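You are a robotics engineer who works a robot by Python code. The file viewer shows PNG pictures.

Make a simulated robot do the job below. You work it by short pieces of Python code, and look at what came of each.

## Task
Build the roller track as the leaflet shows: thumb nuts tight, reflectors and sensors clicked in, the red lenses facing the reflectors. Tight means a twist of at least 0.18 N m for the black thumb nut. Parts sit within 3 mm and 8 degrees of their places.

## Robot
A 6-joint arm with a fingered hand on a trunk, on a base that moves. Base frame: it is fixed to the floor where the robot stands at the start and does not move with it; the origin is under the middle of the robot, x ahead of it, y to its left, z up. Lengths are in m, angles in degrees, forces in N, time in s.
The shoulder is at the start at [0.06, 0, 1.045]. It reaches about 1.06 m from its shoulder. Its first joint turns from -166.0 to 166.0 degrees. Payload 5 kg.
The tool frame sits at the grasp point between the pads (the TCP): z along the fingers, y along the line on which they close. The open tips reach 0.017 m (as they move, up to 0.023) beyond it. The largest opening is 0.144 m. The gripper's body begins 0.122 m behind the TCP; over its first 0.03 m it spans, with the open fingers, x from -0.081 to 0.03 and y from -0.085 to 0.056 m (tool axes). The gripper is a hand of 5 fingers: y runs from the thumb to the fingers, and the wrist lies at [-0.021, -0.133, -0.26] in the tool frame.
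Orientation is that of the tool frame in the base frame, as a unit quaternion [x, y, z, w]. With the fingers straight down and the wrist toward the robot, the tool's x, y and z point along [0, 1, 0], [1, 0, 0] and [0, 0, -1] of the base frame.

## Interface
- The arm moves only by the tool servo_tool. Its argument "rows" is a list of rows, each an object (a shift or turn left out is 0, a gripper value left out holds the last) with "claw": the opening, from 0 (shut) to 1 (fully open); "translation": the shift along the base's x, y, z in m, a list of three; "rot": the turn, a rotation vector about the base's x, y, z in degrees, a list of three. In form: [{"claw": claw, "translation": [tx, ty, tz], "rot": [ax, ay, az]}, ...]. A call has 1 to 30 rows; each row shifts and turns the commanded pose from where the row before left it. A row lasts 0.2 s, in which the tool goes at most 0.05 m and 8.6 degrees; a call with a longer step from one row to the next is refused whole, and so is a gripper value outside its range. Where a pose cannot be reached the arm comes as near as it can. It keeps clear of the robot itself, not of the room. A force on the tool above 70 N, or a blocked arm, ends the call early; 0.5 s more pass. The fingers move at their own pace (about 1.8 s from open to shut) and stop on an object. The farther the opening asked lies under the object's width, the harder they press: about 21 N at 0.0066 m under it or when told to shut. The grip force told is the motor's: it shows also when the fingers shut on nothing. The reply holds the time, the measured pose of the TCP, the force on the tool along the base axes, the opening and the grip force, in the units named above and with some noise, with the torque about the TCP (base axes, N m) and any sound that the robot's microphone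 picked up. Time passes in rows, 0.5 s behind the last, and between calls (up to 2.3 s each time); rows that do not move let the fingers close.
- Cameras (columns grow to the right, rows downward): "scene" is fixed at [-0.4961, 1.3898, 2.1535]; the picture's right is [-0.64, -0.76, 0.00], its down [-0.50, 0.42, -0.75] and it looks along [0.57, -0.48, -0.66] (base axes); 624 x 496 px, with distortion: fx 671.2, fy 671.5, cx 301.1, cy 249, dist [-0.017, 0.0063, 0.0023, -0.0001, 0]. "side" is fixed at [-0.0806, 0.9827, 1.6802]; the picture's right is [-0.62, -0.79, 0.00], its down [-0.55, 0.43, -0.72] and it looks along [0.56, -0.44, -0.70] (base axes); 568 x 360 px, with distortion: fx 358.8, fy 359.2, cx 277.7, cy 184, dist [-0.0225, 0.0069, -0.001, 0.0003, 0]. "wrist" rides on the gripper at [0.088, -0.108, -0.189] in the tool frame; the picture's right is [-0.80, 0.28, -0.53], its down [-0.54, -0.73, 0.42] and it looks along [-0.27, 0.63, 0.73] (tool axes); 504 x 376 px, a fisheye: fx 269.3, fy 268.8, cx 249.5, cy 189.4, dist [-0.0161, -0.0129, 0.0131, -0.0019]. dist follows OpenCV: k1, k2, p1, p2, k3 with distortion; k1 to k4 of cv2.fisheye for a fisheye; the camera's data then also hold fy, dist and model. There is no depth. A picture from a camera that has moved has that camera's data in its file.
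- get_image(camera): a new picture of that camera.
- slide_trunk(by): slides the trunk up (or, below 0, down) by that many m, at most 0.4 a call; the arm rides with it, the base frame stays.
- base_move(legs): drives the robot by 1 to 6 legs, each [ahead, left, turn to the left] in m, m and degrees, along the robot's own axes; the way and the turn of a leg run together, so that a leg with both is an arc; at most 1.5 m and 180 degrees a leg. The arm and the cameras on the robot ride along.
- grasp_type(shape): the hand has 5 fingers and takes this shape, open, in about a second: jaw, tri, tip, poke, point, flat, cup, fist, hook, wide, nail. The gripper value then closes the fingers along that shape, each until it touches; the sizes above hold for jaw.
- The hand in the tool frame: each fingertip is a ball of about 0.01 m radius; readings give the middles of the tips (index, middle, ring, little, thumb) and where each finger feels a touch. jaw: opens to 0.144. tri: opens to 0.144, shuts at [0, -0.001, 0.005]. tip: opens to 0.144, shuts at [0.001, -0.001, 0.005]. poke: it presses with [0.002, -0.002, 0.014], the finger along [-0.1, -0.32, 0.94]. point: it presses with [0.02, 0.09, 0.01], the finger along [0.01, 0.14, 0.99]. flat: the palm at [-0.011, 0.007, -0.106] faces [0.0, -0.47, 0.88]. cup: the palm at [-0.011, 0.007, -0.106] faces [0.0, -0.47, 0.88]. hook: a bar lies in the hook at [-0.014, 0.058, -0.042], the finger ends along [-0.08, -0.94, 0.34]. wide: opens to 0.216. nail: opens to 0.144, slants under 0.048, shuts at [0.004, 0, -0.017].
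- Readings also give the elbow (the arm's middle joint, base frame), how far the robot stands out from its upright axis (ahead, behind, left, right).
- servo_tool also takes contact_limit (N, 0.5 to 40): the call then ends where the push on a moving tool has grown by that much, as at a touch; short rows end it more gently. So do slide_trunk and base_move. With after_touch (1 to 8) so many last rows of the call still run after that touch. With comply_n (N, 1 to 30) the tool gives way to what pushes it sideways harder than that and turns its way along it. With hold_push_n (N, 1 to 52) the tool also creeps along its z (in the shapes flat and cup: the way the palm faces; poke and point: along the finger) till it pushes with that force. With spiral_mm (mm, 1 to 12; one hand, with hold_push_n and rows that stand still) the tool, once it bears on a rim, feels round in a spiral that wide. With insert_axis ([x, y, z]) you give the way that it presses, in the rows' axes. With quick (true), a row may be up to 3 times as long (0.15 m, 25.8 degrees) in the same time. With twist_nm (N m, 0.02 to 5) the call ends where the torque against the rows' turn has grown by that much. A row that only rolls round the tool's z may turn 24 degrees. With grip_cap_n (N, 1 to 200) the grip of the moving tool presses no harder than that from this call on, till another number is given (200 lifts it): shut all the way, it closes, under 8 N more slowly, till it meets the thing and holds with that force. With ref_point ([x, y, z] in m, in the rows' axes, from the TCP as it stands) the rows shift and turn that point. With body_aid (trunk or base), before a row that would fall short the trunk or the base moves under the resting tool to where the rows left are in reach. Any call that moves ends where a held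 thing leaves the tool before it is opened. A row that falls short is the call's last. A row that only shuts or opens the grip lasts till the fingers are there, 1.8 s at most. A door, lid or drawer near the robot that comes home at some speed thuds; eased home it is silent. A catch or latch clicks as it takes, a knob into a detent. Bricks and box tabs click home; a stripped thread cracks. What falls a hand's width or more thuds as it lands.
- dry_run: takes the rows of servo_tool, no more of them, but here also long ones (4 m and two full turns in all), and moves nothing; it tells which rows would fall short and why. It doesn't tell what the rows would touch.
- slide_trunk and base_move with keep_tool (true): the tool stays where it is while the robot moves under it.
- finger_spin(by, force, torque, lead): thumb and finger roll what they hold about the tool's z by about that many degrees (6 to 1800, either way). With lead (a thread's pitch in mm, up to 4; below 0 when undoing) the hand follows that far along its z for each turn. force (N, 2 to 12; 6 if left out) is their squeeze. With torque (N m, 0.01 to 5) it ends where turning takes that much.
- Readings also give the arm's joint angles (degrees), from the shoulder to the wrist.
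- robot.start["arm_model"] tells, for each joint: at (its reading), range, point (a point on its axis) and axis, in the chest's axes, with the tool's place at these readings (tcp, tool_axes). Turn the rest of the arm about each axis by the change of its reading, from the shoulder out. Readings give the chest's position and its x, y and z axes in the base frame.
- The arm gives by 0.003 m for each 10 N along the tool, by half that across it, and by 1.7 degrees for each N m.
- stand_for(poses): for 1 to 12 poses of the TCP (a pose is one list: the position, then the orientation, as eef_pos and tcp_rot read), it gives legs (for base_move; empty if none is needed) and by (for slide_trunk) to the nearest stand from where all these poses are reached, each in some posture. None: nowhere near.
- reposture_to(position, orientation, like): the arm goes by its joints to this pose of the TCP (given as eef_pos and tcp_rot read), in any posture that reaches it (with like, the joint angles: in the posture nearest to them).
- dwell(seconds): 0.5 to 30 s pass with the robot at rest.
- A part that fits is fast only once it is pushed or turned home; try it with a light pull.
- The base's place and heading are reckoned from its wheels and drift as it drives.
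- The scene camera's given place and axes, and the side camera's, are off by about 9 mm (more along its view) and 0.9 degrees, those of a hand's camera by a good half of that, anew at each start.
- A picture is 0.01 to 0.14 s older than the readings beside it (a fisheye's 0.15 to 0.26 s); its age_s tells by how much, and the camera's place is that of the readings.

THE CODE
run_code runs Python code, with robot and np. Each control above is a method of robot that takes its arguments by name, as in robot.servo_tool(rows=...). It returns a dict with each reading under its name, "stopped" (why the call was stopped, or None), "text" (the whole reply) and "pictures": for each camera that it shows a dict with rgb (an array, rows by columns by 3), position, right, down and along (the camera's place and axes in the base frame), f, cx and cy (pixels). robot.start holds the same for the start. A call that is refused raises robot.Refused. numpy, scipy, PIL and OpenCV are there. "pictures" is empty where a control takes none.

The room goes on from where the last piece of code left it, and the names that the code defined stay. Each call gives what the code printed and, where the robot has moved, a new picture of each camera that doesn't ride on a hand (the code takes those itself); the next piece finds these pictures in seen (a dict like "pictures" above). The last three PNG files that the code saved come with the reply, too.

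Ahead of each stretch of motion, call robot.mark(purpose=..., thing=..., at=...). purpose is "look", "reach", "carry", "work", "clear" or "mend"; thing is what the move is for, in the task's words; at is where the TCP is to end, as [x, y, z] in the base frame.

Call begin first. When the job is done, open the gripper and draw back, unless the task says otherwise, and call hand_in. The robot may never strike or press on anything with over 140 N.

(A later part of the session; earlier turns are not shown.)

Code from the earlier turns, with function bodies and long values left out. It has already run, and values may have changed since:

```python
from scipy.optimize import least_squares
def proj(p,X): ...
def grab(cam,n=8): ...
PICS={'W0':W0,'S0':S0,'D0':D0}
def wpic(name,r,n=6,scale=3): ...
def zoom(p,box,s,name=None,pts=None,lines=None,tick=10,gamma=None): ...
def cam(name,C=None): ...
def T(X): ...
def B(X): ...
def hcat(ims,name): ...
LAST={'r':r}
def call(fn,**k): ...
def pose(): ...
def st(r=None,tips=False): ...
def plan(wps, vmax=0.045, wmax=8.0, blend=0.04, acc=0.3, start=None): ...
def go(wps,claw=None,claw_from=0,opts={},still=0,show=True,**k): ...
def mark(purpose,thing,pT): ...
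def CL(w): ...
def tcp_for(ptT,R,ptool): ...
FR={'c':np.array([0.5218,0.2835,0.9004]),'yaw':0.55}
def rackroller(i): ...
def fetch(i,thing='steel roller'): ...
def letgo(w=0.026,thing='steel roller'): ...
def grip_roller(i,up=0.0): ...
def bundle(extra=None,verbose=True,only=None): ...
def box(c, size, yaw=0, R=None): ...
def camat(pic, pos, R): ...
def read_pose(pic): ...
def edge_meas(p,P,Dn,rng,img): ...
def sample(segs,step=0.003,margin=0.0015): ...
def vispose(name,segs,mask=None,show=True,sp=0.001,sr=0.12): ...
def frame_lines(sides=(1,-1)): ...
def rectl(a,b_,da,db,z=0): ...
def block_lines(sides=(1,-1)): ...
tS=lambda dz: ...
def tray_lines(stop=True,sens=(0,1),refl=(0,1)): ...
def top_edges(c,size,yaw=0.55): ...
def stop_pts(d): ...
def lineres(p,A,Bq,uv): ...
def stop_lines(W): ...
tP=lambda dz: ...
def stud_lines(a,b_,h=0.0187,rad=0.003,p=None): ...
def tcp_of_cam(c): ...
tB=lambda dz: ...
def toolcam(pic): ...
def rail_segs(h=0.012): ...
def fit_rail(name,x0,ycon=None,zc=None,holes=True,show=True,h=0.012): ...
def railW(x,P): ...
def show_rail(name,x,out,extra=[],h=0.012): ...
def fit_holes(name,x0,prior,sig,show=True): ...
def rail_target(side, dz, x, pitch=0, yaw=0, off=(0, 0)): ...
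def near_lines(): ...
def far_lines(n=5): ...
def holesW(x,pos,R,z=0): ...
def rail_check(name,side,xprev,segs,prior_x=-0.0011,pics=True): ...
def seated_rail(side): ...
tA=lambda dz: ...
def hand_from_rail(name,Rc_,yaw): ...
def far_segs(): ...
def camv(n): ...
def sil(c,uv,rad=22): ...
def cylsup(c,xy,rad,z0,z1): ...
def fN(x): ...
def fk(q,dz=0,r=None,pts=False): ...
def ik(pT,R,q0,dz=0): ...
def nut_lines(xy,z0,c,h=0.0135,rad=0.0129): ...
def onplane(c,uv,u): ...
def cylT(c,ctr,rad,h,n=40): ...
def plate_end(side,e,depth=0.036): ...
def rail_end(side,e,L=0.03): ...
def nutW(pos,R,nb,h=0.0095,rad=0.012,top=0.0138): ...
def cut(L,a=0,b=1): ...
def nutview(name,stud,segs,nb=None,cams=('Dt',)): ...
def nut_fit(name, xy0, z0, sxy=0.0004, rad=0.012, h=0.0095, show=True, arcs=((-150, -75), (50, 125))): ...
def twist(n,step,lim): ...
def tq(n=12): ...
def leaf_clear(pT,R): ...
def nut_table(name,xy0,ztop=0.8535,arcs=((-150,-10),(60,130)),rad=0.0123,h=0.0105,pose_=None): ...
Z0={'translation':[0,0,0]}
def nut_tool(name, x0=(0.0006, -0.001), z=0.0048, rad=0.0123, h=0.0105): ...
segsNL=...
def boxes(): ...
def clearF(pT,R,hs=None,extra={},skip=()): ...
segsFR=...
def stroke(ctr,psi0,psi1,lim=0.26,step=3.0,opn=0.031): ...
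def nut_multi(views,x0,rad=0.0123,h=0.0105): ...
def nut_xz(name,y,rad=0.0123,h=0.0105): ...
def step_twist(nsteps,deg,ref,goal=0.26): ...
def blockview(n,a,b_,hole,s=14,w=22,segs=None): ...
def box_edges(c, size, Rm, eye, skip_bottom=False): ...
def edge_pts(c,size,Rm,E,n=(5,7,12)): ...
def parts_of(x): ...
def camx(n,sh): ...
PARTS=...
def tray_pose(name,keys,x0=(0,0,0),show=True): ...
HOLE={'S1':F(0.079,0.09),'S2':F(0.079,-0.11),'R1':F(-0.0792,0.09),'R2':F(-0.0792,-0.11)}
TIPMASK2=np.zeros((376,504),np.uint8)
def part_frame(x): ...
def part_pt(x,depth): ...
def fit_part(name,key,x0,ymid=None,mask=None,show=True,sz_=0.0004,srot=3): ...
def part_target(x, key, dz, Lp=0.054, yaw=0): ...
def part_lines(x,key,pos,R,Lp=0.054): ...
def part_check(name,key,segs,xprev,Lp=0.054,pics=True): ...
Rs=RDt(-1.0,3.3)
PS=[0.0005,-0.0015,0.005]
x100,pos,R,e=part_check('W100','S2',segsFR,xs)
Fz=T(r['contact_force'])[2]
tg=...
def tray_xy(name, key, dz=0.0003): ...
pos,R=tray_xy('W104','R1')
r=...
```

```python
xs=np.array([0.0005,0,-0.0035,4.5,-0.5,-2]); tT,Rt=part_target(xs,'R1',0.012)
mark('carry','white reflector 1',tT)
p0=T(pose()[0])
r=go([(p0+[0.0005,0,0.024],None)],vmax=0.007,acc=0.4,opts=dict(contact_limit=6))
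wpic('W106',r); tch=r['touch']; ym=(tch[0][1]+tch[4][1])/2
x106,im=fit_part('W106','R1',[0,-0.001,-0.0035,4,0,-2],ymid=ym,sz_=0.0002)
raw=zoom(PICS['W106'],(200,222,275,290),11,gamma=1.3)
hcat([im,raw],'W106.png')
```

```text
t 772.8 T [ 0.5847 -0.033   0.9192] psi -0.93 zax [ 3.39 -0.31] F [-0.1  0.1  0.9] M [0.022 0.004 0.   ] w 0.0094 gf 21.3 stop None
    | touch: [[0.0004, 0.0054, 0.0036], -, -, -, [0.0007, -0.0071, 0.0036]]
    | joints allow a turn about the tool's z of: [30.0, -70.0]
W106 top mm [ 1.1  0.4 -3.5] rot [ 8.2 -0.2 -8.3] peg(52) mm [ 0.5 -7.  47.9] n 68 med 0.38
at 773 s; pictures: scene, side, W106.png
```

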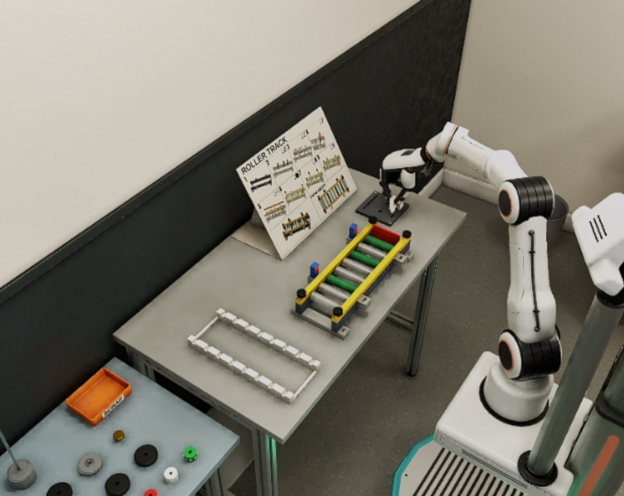

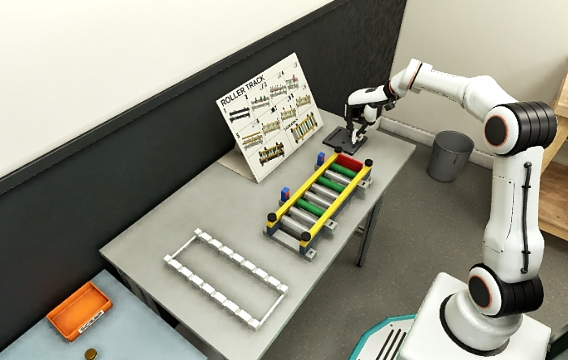

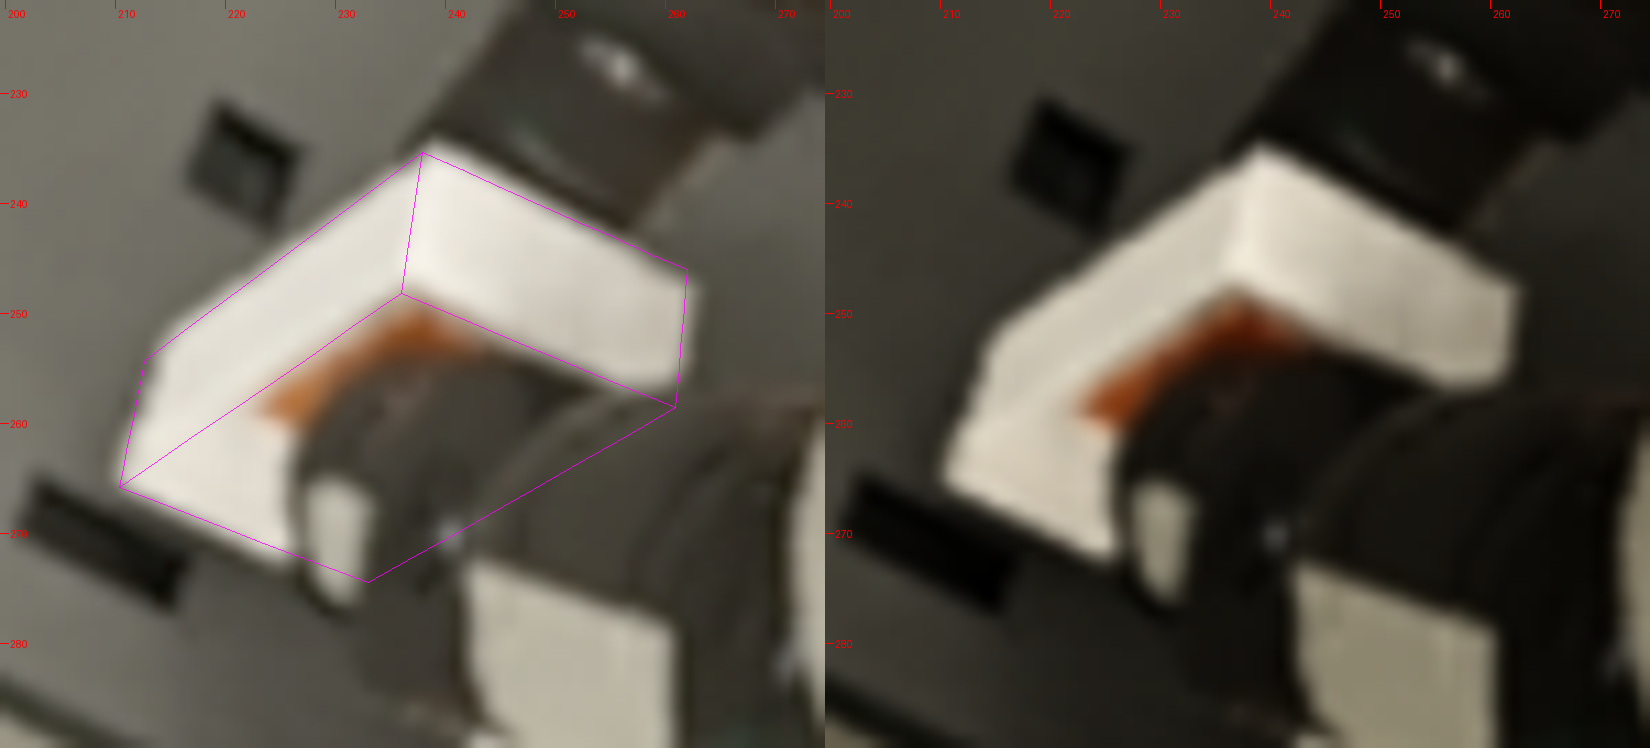

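```python
def refl_edges(x,Lp=0.054,peg=True,sz=None):
    t,Rm=part_frame(x); sz=PARTS['R1'][1] if sz is None else sz; h,w,H=sz[0]/2,sz[1]/2,sz[2]
    P=lambda a,b,d: t+a*Rm[0]+b*Rm[1]-d*Rm[2]
    S=[(P(h,w*.85,0),P(h,-w*.85,0),12),(P(h,w,0.003),P(h,w,H-0.003),16),(P(h*.7,-w,0),P(-h*.2,-w,0),4),(P(h*.7,w,H),P(-h*.2,w,H),4)]
    if peg: S.append((P(-0.003,0.006,Lp),P(-0.003,-0.005,Lp),6))
    return S
def fit_refl(name,x0,ymid=None,peg=False,Lp=0.054,sz_=0.0003,srot=4,quiet=False):
    pic=PICS[name]; c=toolcam(pic); img=pic['rgb'].astype(float); x=np.array(x0,float); x0=x.copy()
    def pts(x):
        S=refl_edges(x,Lp,peg); return np.vstack([np.linspace(a,b,n) for a,b,n in S]),np.vstack([np.tile((b-a)/np.linalg.norm(b-a),(n,1)) for a,b,n in S])
    for rng in (3,2,1.5):
        P,D=pts(x); m,nn,ok=edge_meas(c,P,D,rng,img)
        def f(x):
            o=[((proj(c,pts(x)[0])-m)*nn).sum(1)[ok]/0.4,[(x[2]-x0[2])/sz_],(x[3:]-x0[3:])/srot]
            if ymid is not None: o.append([(part_pt(x,0.004-x[2])[1]-ymid)/0.0006])
            return np.concatenate(o)
        res=least_squares(f,x,x_scale=[1e-3]*3+[1]*3,loss='soft_l1'); x=res.x
    if not quiet: print(name,'top mm',np.round(x[:3]*1000,1),'rot',np.round(x[3:],1),'peg mm',np.round(part_pt(x,Lp)*1000,1),'n',ok.sum(),'med',round(float(np.median(np.abs(res.fun)))*.4,2))
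    t,Rm=part_frame(x); sz=PARTS['R1'][1]
    L=box(t-sz[2]/2*Rm[2],sz,R=Rm)+box(t-(sz[2]+Lp)/2*Rm[2],[0.006,0.016,Lp-sz[2]],R=Rm)
    return x,L,c
xa,_,_=fit_refl('W104',[0.0005,-0.003,-0.003,3.3,0,-1.5])
for z in (-0.001,-0.003,-0.005):
    xb,L,c=fit_refl('W106',[0,-0.001,z,4,0,-2])
xb,L,c=fit_refl('W106',[0,-0.001,-0.003,4,0,-2],ymid=-0.0012)
xc,L2,c=fit_refl('W106',xb,ymid=-0.0012,peg=True)
```

```text
W104 top mm [ 1.1 -4.4 -2.9] rot [ 1.9 -1.  -0.9] peg mm [ 0.2 -6.2 51. ] n 36 med 0.07
W106 top mm [-0.4  1.9 -1. ] rot [ 5.5 -0.4 -2.1] peg mm [-0.9 -3.3 52.7] n 36 med 0.08
W106 top mm [ 0.5  0.7 -3. ] rot [ 5.2 -0.9 -2. ] peg mm [-0.4 -4.2 50.8] n 36 med 0.07
W106 top mm [ 1.5 -0.6 -4.9] rot [ 4.9 -1.3 -1.8] peg mm [ 0.2 -5.2 48.9] n 36 med 0.08
W106 top mm [ 0.6  0.6 -3.1] rot [ 5.2 -0.9 -1.9] peg mm [-0.4 -4.3 50.7] n 36 med 0.07
W106 top mm [ 0.6  0.6 -3.1] rot [ 6.  -0.7 -2. ] peg mm [-0.1 -5.1 50.5] n 42 med 0.1
at 773 s; pictures: none, as the robot has not moved
```

```python
xr=np.array([0.0006,0.0006,-0.0031,5.8,-0.7,-2.0])
tT,Rt=part_target(xr,'R1',0.011); print(tT,clearF(tT-[0,0,0.024],Rt))
mark('carry','white reflector 1',tT)
p0=T(pose()[0])
wps=[(np.array([p0[0],p0[1],0.998]),None),(np.array([tT[0],tT[1],0.995]),Rt),(tT,Rt)]
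pl,_,_=plan(wps,vmax=[0.03,0.045,0.012],blend=[0.045,0.02])
for pp,RR,s in pl: print(np.round(T(pp),3),end=' ')
r=go(wps,vmax=[0.03,0.045,0.012],blend=[0.045,0.02])
def refl_check(name,key,segs,xprev,Lp=0.054,peg=False):
    r=LAST['r']; wpic(name,r); p,pos,R=vispose(name,segs,sr=0.05,mask=TIPMASK2)
    tch=r['touch']; ym=(tch[0][1]+tch[4][1])/2 if tch[0] and tch[4] else None
    x,_,_=fit_refl(name,xprev,ymid=ym,peg=peg,srot=2)
    e=T(pos+R.apply(part_pt(x,Lp)))-HOLE[key]; up=T(R.apply(part_frame(x)[1][2])); ax=T(R.apply(part_frame(x)[1][0]))
    print('peg tip - hole mm',np.round(e*1000,1),'lean deg (v,u)',np.round(np.degrees(up[:2]),1),'yaw',round(np.degrees(np.arctan2(ax[1],ax[0]))-FR['yaw'],1),'top z',round(T(pos+R.apply(x[:3]))[2],4))
    PICS['St']=grab('scene',16);PICS['Dt']=grab('side',16); a=-0.0792; b_=0.09 if key[1]=='1' else -0.11
    hl=[rectl(-0.078,b_,0.014,0.014),rectl(a,b_,0.0035,0.0085)]
    L=part_lines(x,key,pos,R,Lp)+hl
    ims=[zoom(p,(190,222,275,297),8,lines=L+segs,gamma=.8)]
    for n in ('St','Dt'):
        c=cam(n); uv=proj(c,[B(HOLE[key]+[0,0,0.025])])[0].astype(int)
        ims.append(zoom(c,(uv[0]-12,uv[1]-17,uv[0]+12,uv[1]+16),18,lines=L,gamma=.8,tick=0))
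    hcat(ims,name+'z.png')
    return x,pos,R,e
x107,pos,R,e=refl_check('W107','R1',segsNL,xr)
```

```text
[0.4422 0.372  0.9611] (0.0088, 'rail-1', [0.0, 0.029, 0.006])
[ 0.585 -0.033  0.928] [ 0.585 -0.033  0.946] [ 0.584 -0.032  0.972] [ 0.577 -0.011  0.996] [0.562 0.03  0.998] [0.548 0.072 0.997] [0.533 0.113 0.997] [0.519 0.155 0.997] [0.504 0.196 0.996] [0.49  0.237 0.996] [0.475 0.279 0.996] [0.46  0.32  0.995] [0.446 0.362 0.994] [0.442 0.372 0.982] [0.442 0.372 0.972] [0.442 0.372 0.965] [0.442 0.372 0.961] t 777.1 T [0.4421 0.3733 0.9613] psi -1.62 zax [5.5  0.67] F [ 0.6 -0.6 -0.3] M [ 0.004 -0.022  0.   ] w 0.0094 gf 20.3 stop None
    | touch: [[0.0, 0.0053, 0.0042], -, -, -, [-0.0003, -0.0069, 0.0042]]
    | joints allow a turn about the tool's z of: [0.0, 0.0]
W107 n 40 med 0.13 shift mm [-0.5   0.3   0.25] deg [0. 0. 0.] TCP [0.441  0.3734 0.9616]
W107 top mm [ 0.8  0.7 -3.1] rot [ 5.4 -1.1 -2.1] peg mm [-0.3 -4.4 50.6] n 36 med 0.08
peg tip - hole mm [-1.   1.2 11.5] lean deg (v,u) [-0.1  0.4] yaw -0.1 top z 0.9648
at 777 s; pictures: scene, side, W107.png, W107z.png
```

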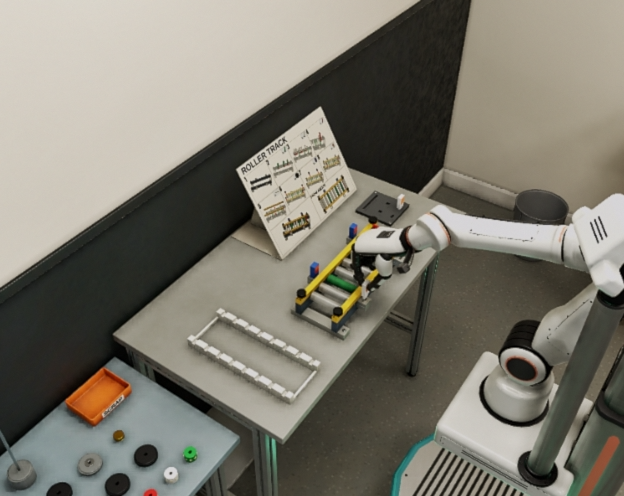

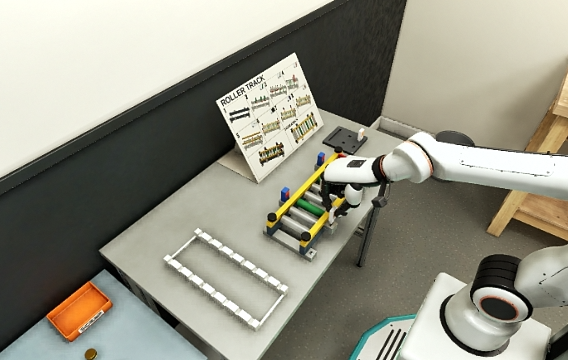

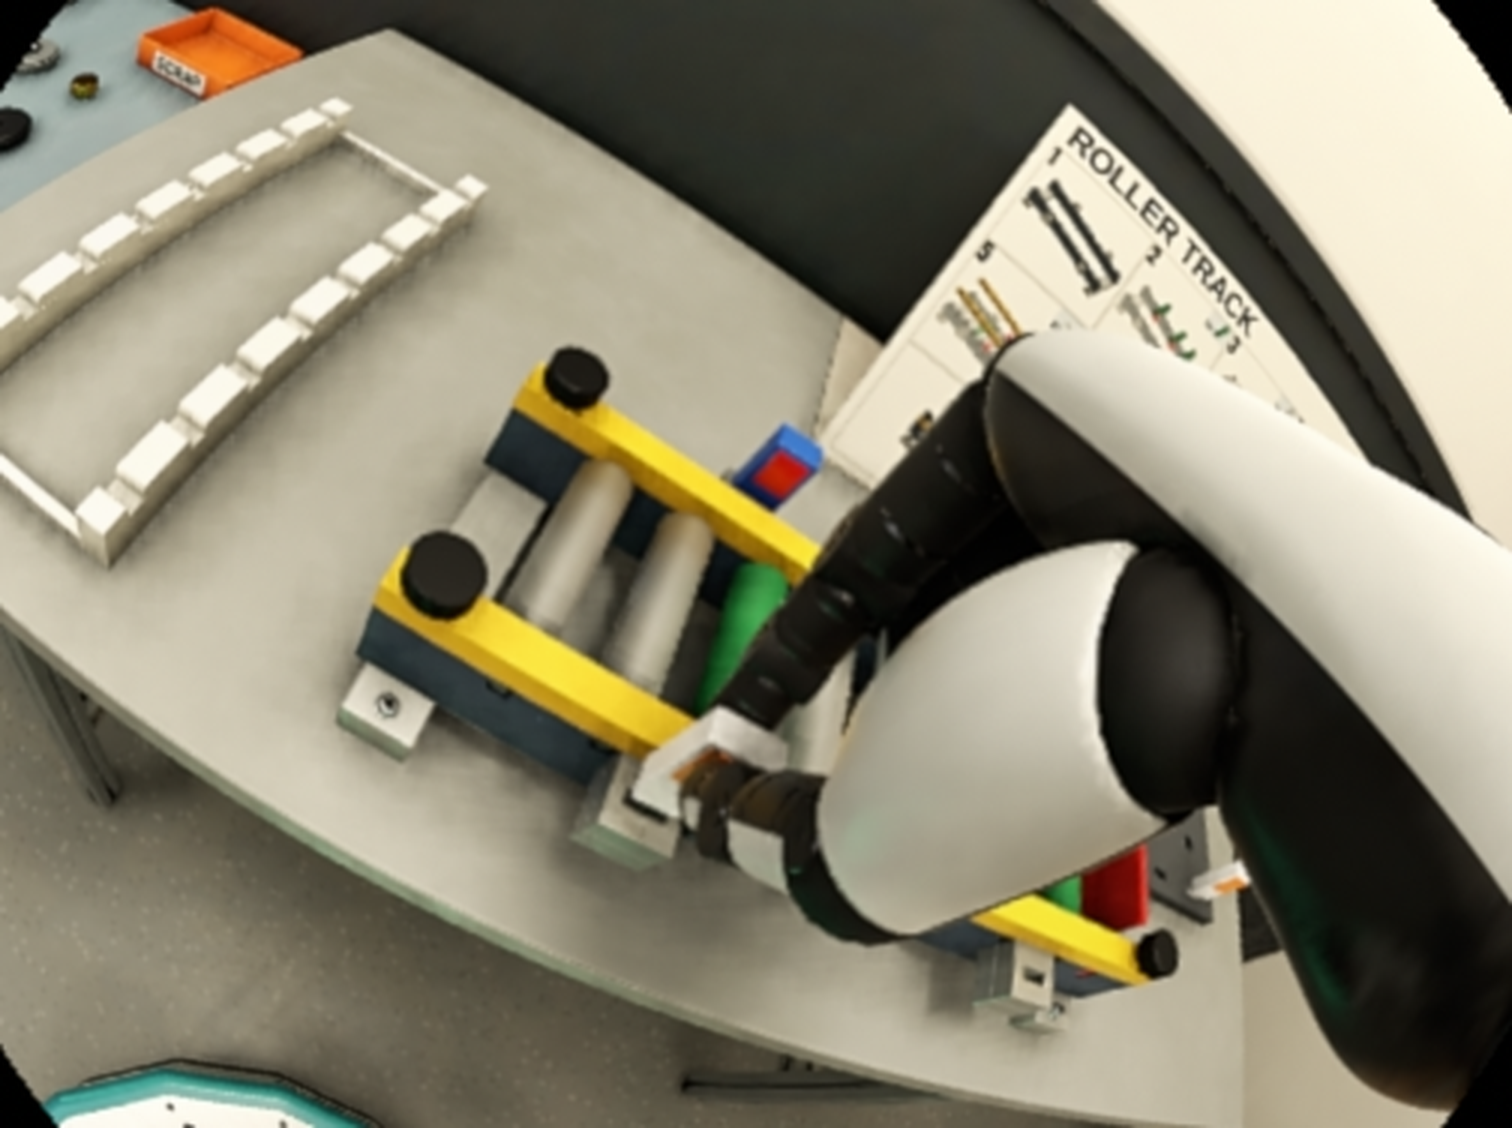

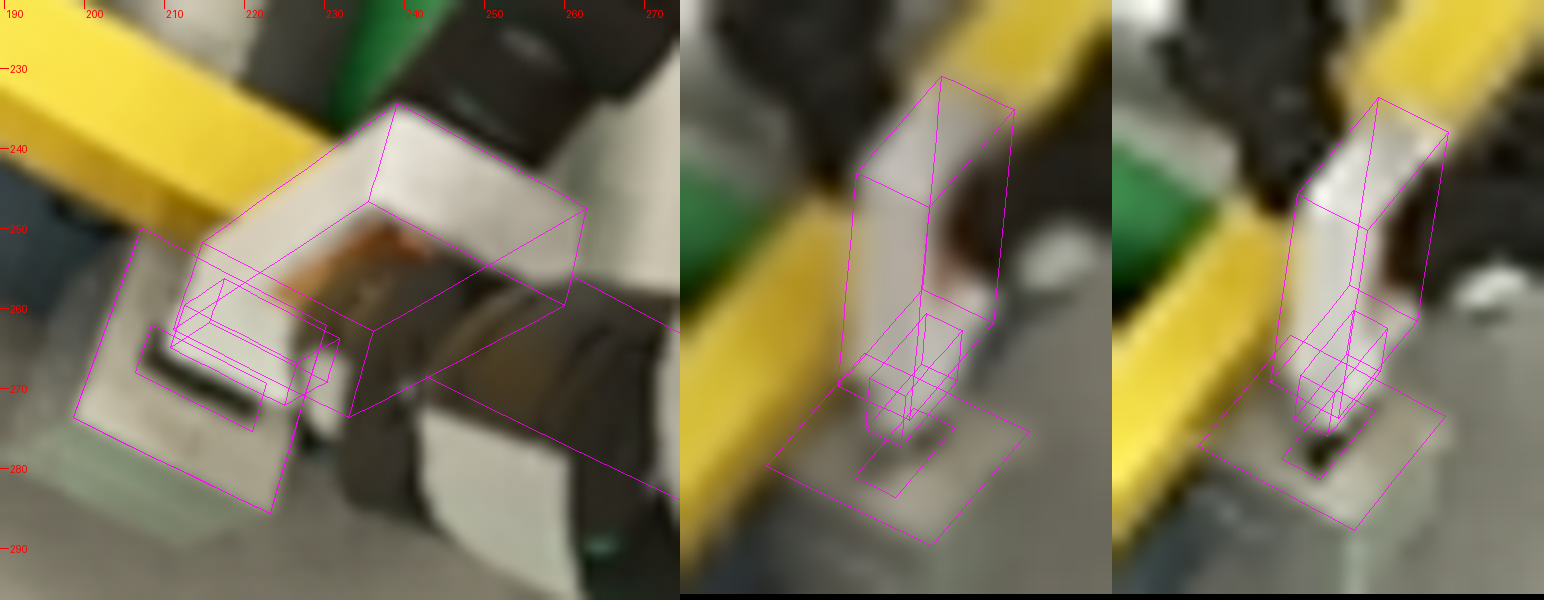

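```python
pT=T(pos); d=np.array([0.0007,-0.0007,0])
mark('work','white reflector 1',pT+d-[0,0,0.024])
r=go([(pT+d+[0,0,-0.005],R),(pT+d+[0,0,-0.0205],R)],start=(pos,R),vmax=[0.0025,0.0015],wmax=1.0,blend=0.001,acc=0.5,opts=dict(contact_limit=3))
x108,pos,R,e=refl_check('W108','R1',segsNL,x107)
```

```text
t 780.0 T [0.4432 0.3732 0.9488] psi -1.62 zax [5.5  0.67] F [-0.4  0.1  1.4] M [ 0.021 -0.078  0.   ] w 0.0094 gf 21.1 stop stopped in row 12: the force on the tool changed by as much as was asked; the commanded pose now lies on the row's line, as far along as the tool got
    | touch: [[0.0011, 0.0053, 0.0042], -, -, -, [0.001, -0.0067, 0.0039]]
    | joints allow a turn about the tool's z of: [0.0, 0.0]
    | stopped in row 12: the force on the tool changed by as much as was asked; the commanded pose now lies on the row's line, as far along as the tool got
W108 n 40 med 0.11 shift mm [ 0.28 -0.57  0.51] deg [-0.  0.  0.] TCP [0.4436 0.3727 0.9483]
W108 top mm [ 0.6  0.9 -3.2] rot [ 5.5 -0.5 -1.9] peg mm [ 0.  -4.3 50.5] n 36 med 0.07
peg tip - hole mm [ 1.7  0.9 -1.7] lean deg (v,u) [-0.  -0.3] yaw -0.3 top z 0.9516
at 780 s; pictures: scene, side, W108.png, W108z.png
```

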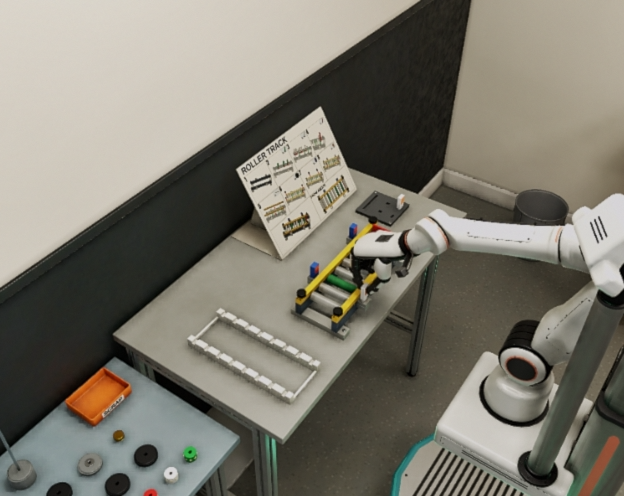

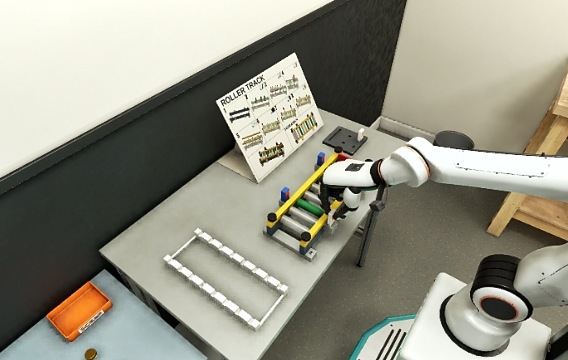

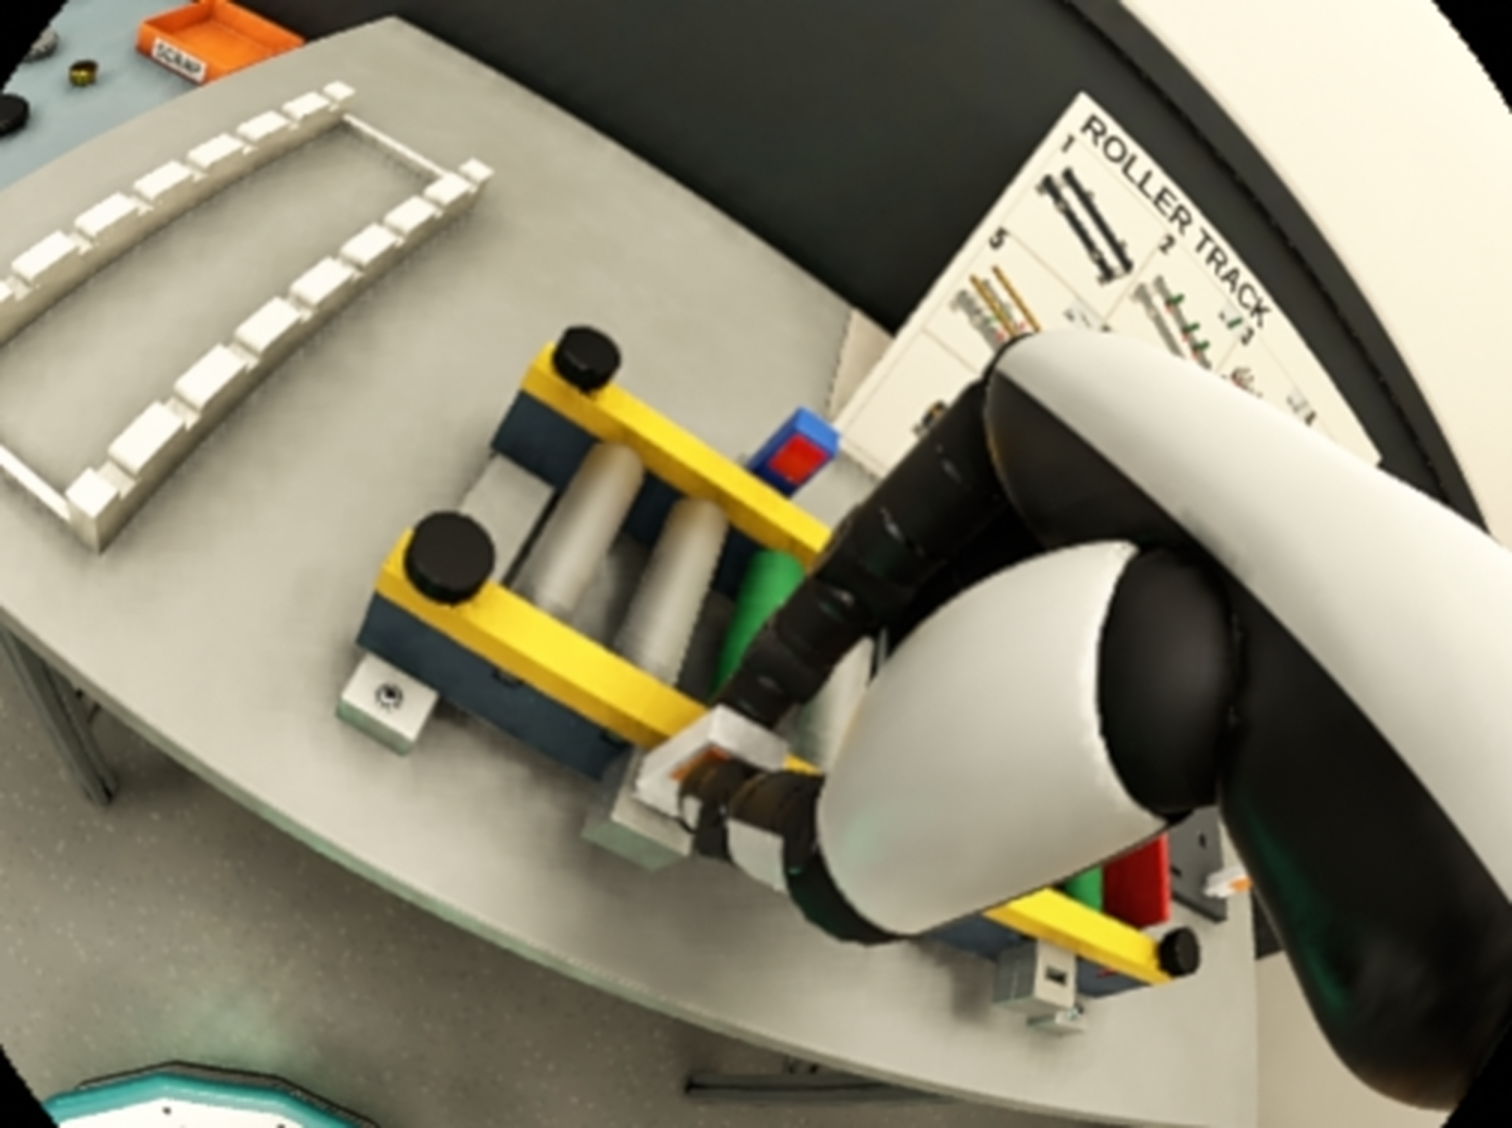

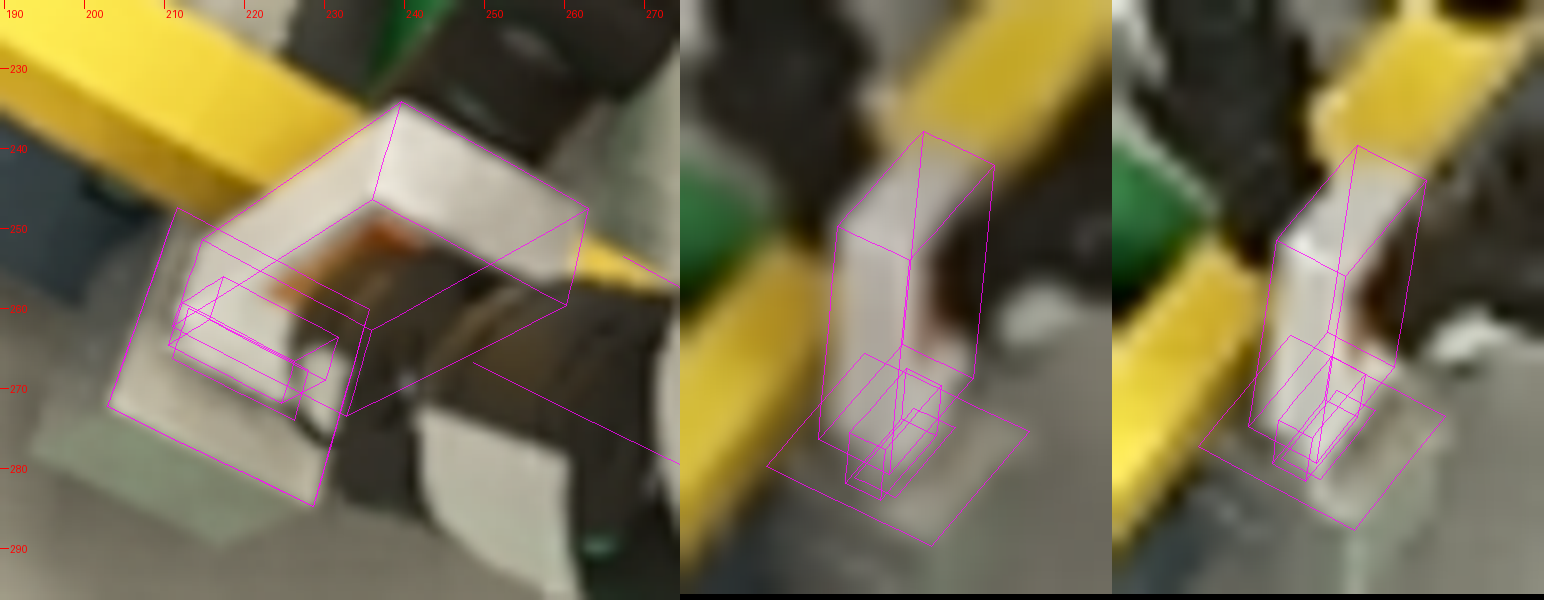

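```python
wpic('W109',LAST['r'],n=16); p,pos9,R9=vispose('W109',segsNL,sr=0.05,mask=TIPMASK2)
hl=[rectl(-0.0792,0.09,0.0035,0.0085)]
a=zoom(camv('W107'),(200,250,236,286),20,lines=hl,gamma=1.0); b=zoom(p,(200,250,236,286),20,lines=hl,gamma=1.0); c_=zoom(p,(200,250,236,286),20,gamma=1.6)
hcat([a,b,c_],'z.png')
```

```text
W109 n 40 med 0.11 shift mm [ 0.28 -0.57  0.51] deg [-0.  0.  0.] TCP [0.4436 0.3727 0.9483]
at 780 s; pictures: W109.png
```

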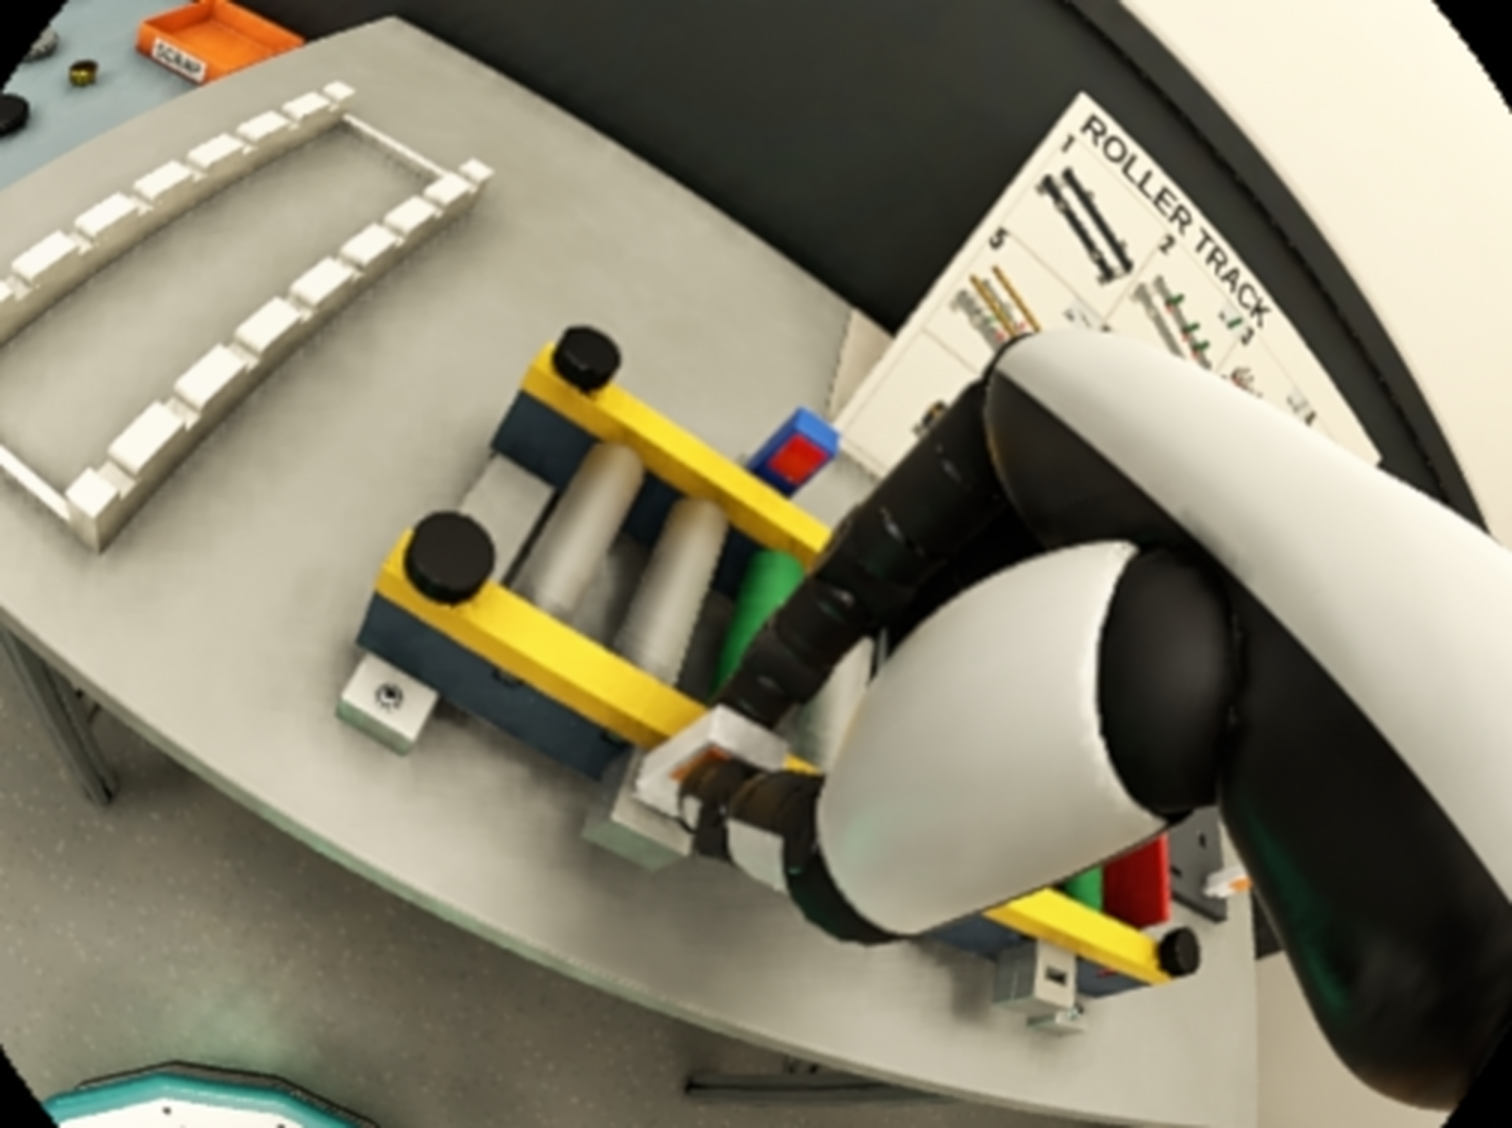

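View z.png

```text
The path z.png is not an absolute path, it should start with `/`. Maybe you meant /z.png?
```

```python
hcat([a,b,c_],'zoom109.png')
import os; print(os.getcwd())
```

```text
/workdir/runs/start0
at 780 s; pictures: none, as the robot has not moved
```

```python
a=zoom(camv('W107'),(200,250,236,286),14,lines=hl,gamma=1.0); b=zoom(p,(200,250,236,286),14,lines=hl,gamma=1.0); c_=zoom(p,(200,250,236,286),14,gamma=1.6)
hcat([a,b,c_],'zoom109b.png')
```

```text
at 780 s; pictures: zoom109b.png
```

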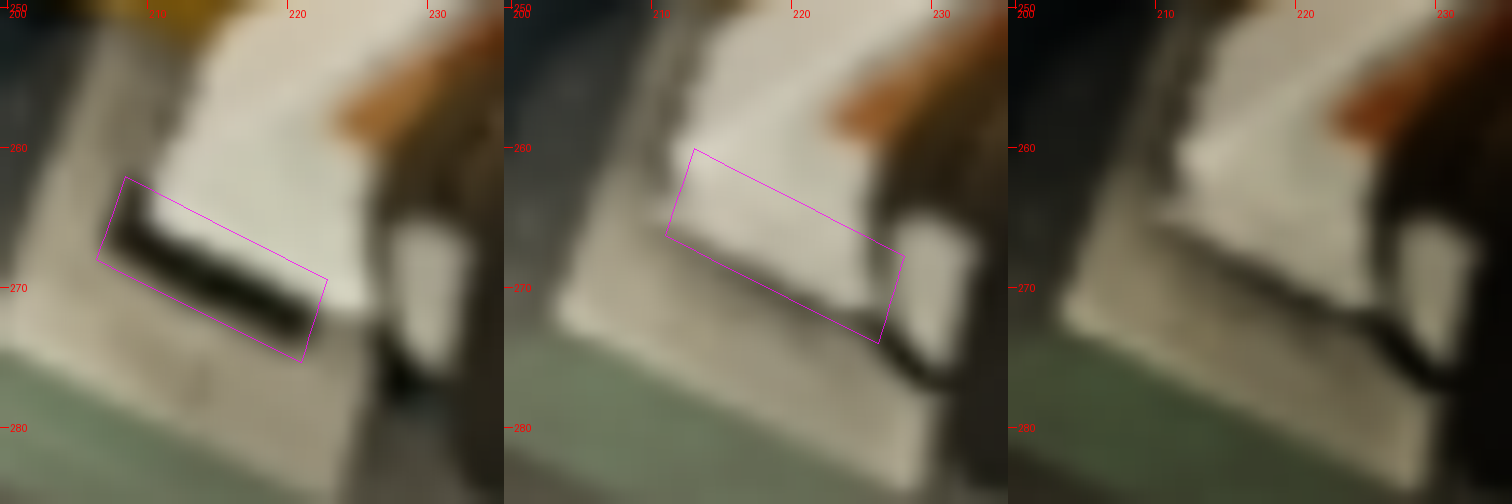

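```python
rows=[{'translation':list(map(float,B(np.array(v))))} for v in ([0,-0.0004,0.0012],[0,-0.001,0.0003],[0,0,0])]
r=call('servo_tool',rows=rows); st(r)
x110,pos,R,e=refl_check('W110','R1',segsNL,x108)
p=camv('W110'); hcat([zoom(p,(200,250,236,286),14,lines=hl,gamma=1.0),zoom(p,(200,250,236,286),14,gamma=1.6)],'zoom110.png')
```

```text
t 780.7 T [0.4429 0.3716 0.9491] psi -1.62 zax [5.5  0.67] F [-0.8  1.3  0.1] M [ 0.03   0.033 -0.01 ] w 0.0094 gf 21.0 stop None
    | touch: [[0.0008, 0.0049, 0.0036], -, -, -, [0.0008, -0.006, 0.0037]]
    | joints allow a turn about the tool's z of: [0.0, 0.0]
W110 n 40 med 0.1 shift mm [-0.28  1.07  0.03] deg [-0.  0.  0.] TCP [0.4426 0.3716 0.949 ]
W110 top mm [ 0.7  0.8 -3.3] rot [ 5.7 -0.4 -1.9] peg mm [ 0.2 -4.5 50.5] n 36 med 0.06
peg tip - hole mm [ 0.5 -0.1 -1. ] lean deg (v,u) [ 0.1 -0.3] yaw -0.3 top z 0.9523
at 781 s; pictures: scene, side, W110.png, W110z.png, zoom110.png
```

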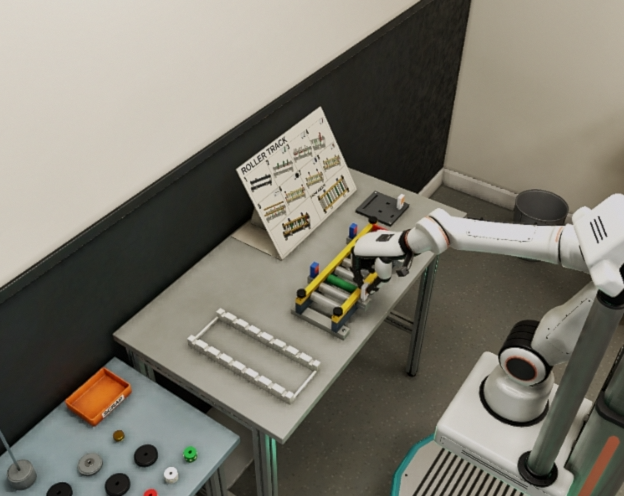

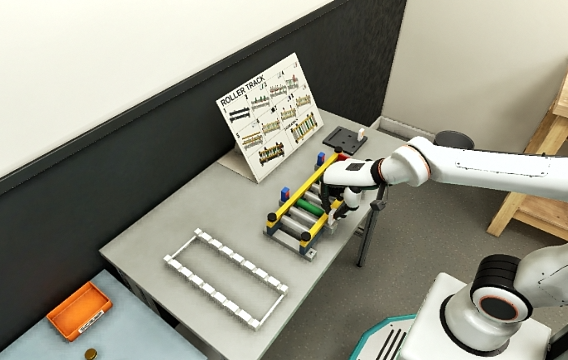

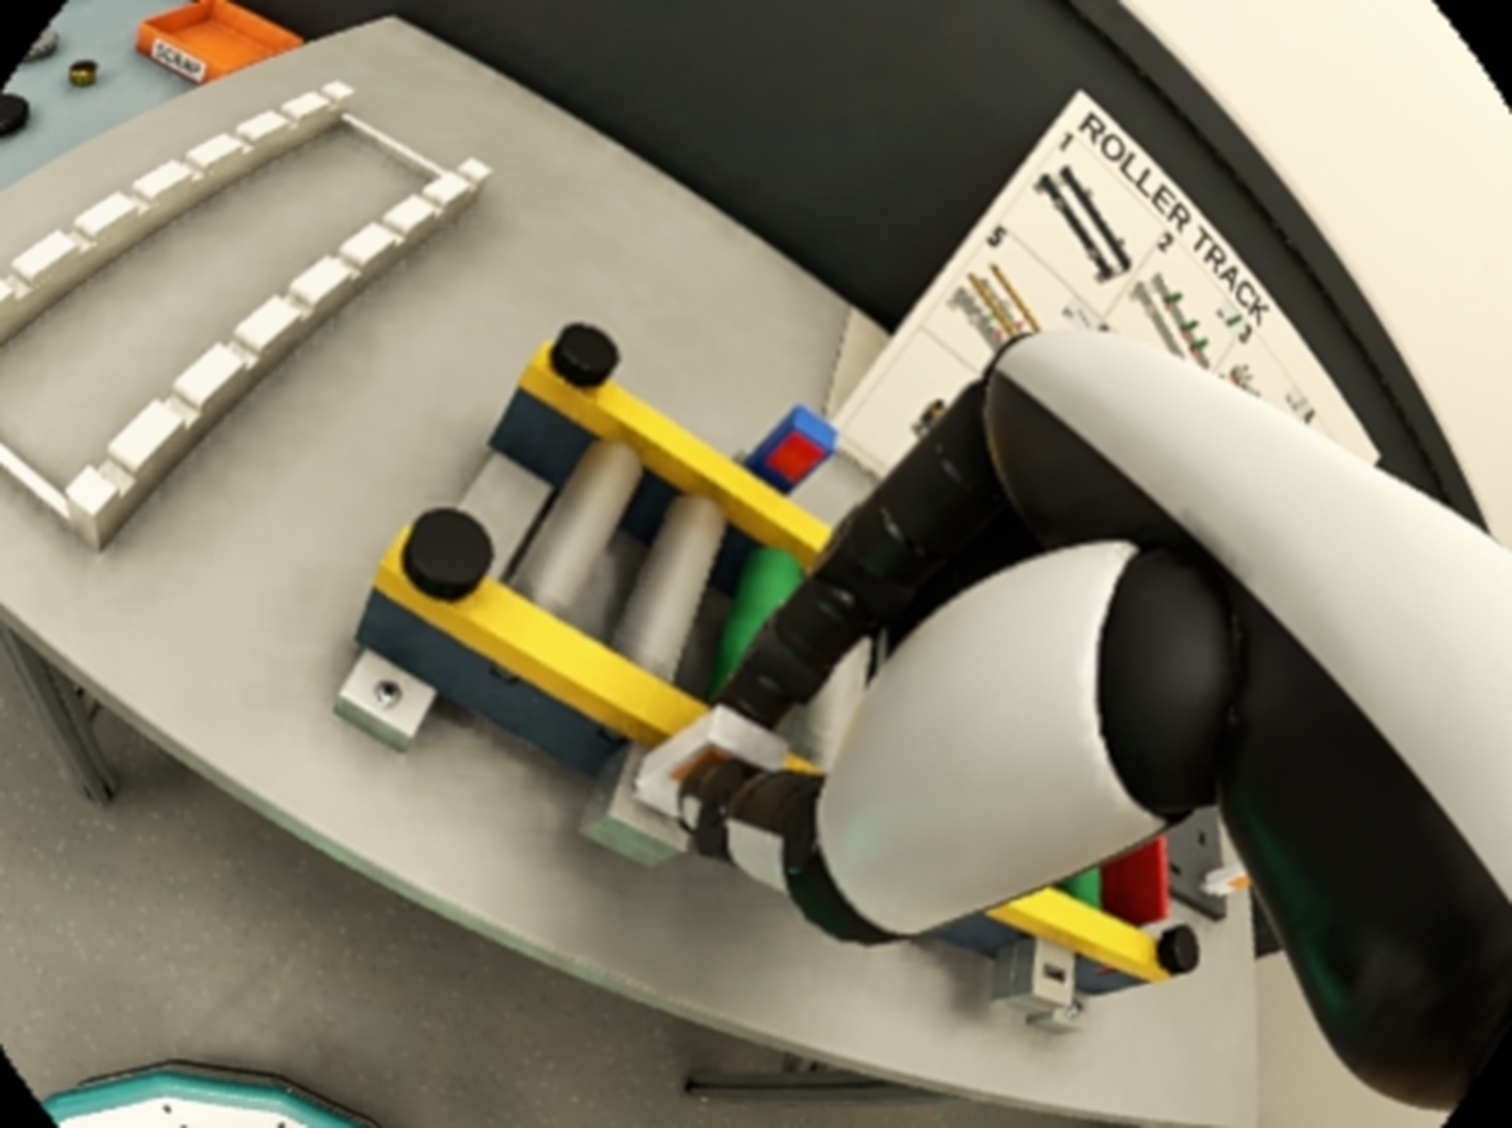

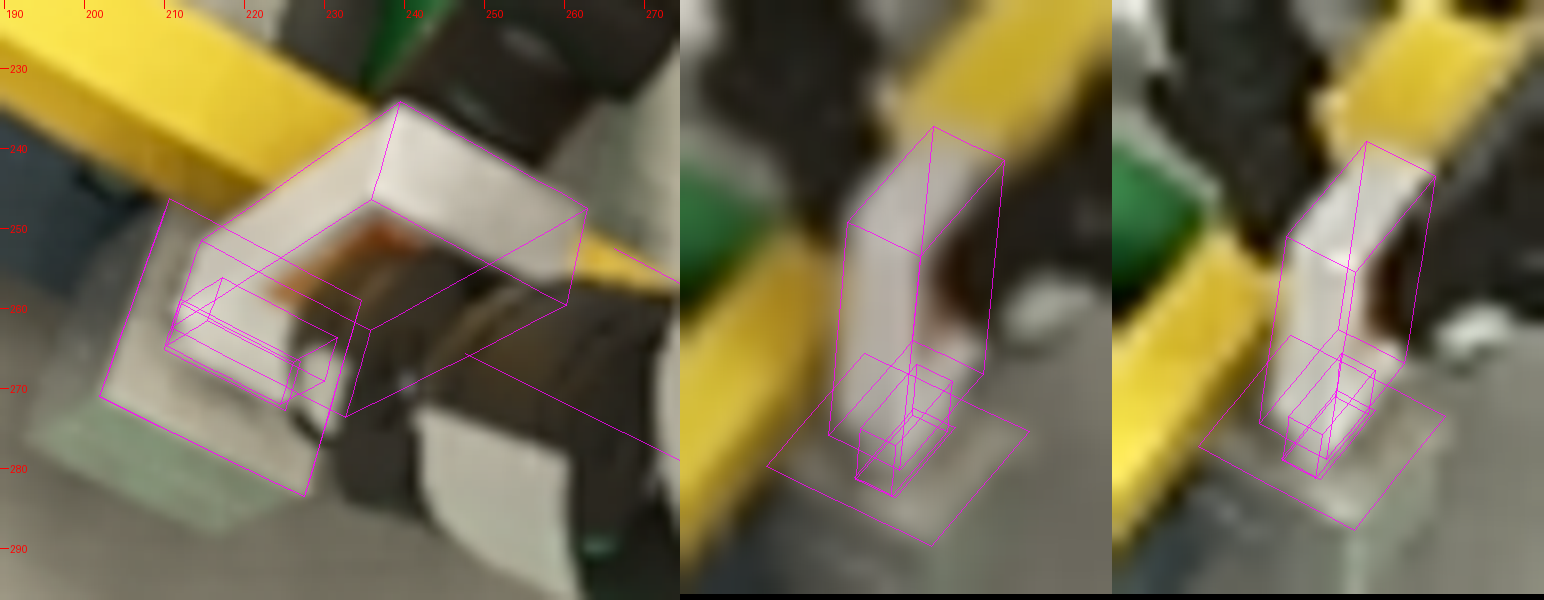

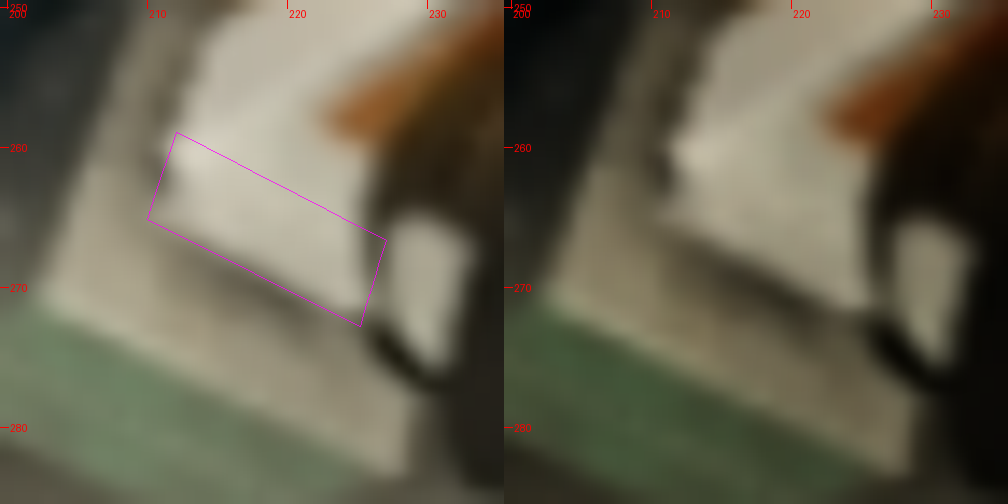

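```python
r=call('servo_tool',rows=[{'translation':[0,0,-0.001]}]*9,contact_limit=3); st(r)
x111,pos,R,e=refl_check('W111','R1',segsNL,x110)
p=camv('W111'); hcat([zoom(p,(200,250,236,286),14,lines=hl,gamma=1.0),zoom(p,(200,250,236,286),14,gamma=1.6)],'zoom111.png')
```

```text
t 782.0 T [0.4431 0.3723 0.9474] psi -1.62 zax [5.5  0.67] F [-0.2 -1.2 -0.5] M [ 0.007 -0.012 -0.01 ] w 0.0092 gf 21.6 stop stopped in row 4: the force on the tool changed by as much as was asked; the commanded pose now lies on the row's line, as far along as the tool got
    | touch: [[0.001, 0.0046, 0.004], -, -, -, [0.0005, -0.0068, 0.0036]]
    | joints allow a turn about the tool's z of: [0.0, 0.0]
    | stopped in row 4: the force on the tool changed by as much as was asked; the commanded pose now lies on the row's line, as far along as the tool got
W111 n 40 med 0.1 shift mm [ 0.08 -0.53  0.42] deg [-0.  0.  0.] TCP [0.4434 0.3713 0.9477]
W111 top mm [ 0.7  0.7 -3.3] rot [ 5.1 -1.2 -1.6] peg mm [-0.4 -4.1 50.5] n 36 med 0.09
peg tip - hole mm [ 1.7 -1.  -2.3] lean deg (v,u) [-0.4  0.4] yaw -0.6 top z 0.951
at 782 s; pictures: scene, side, W111.png, W111z.png, zoom111.png
```

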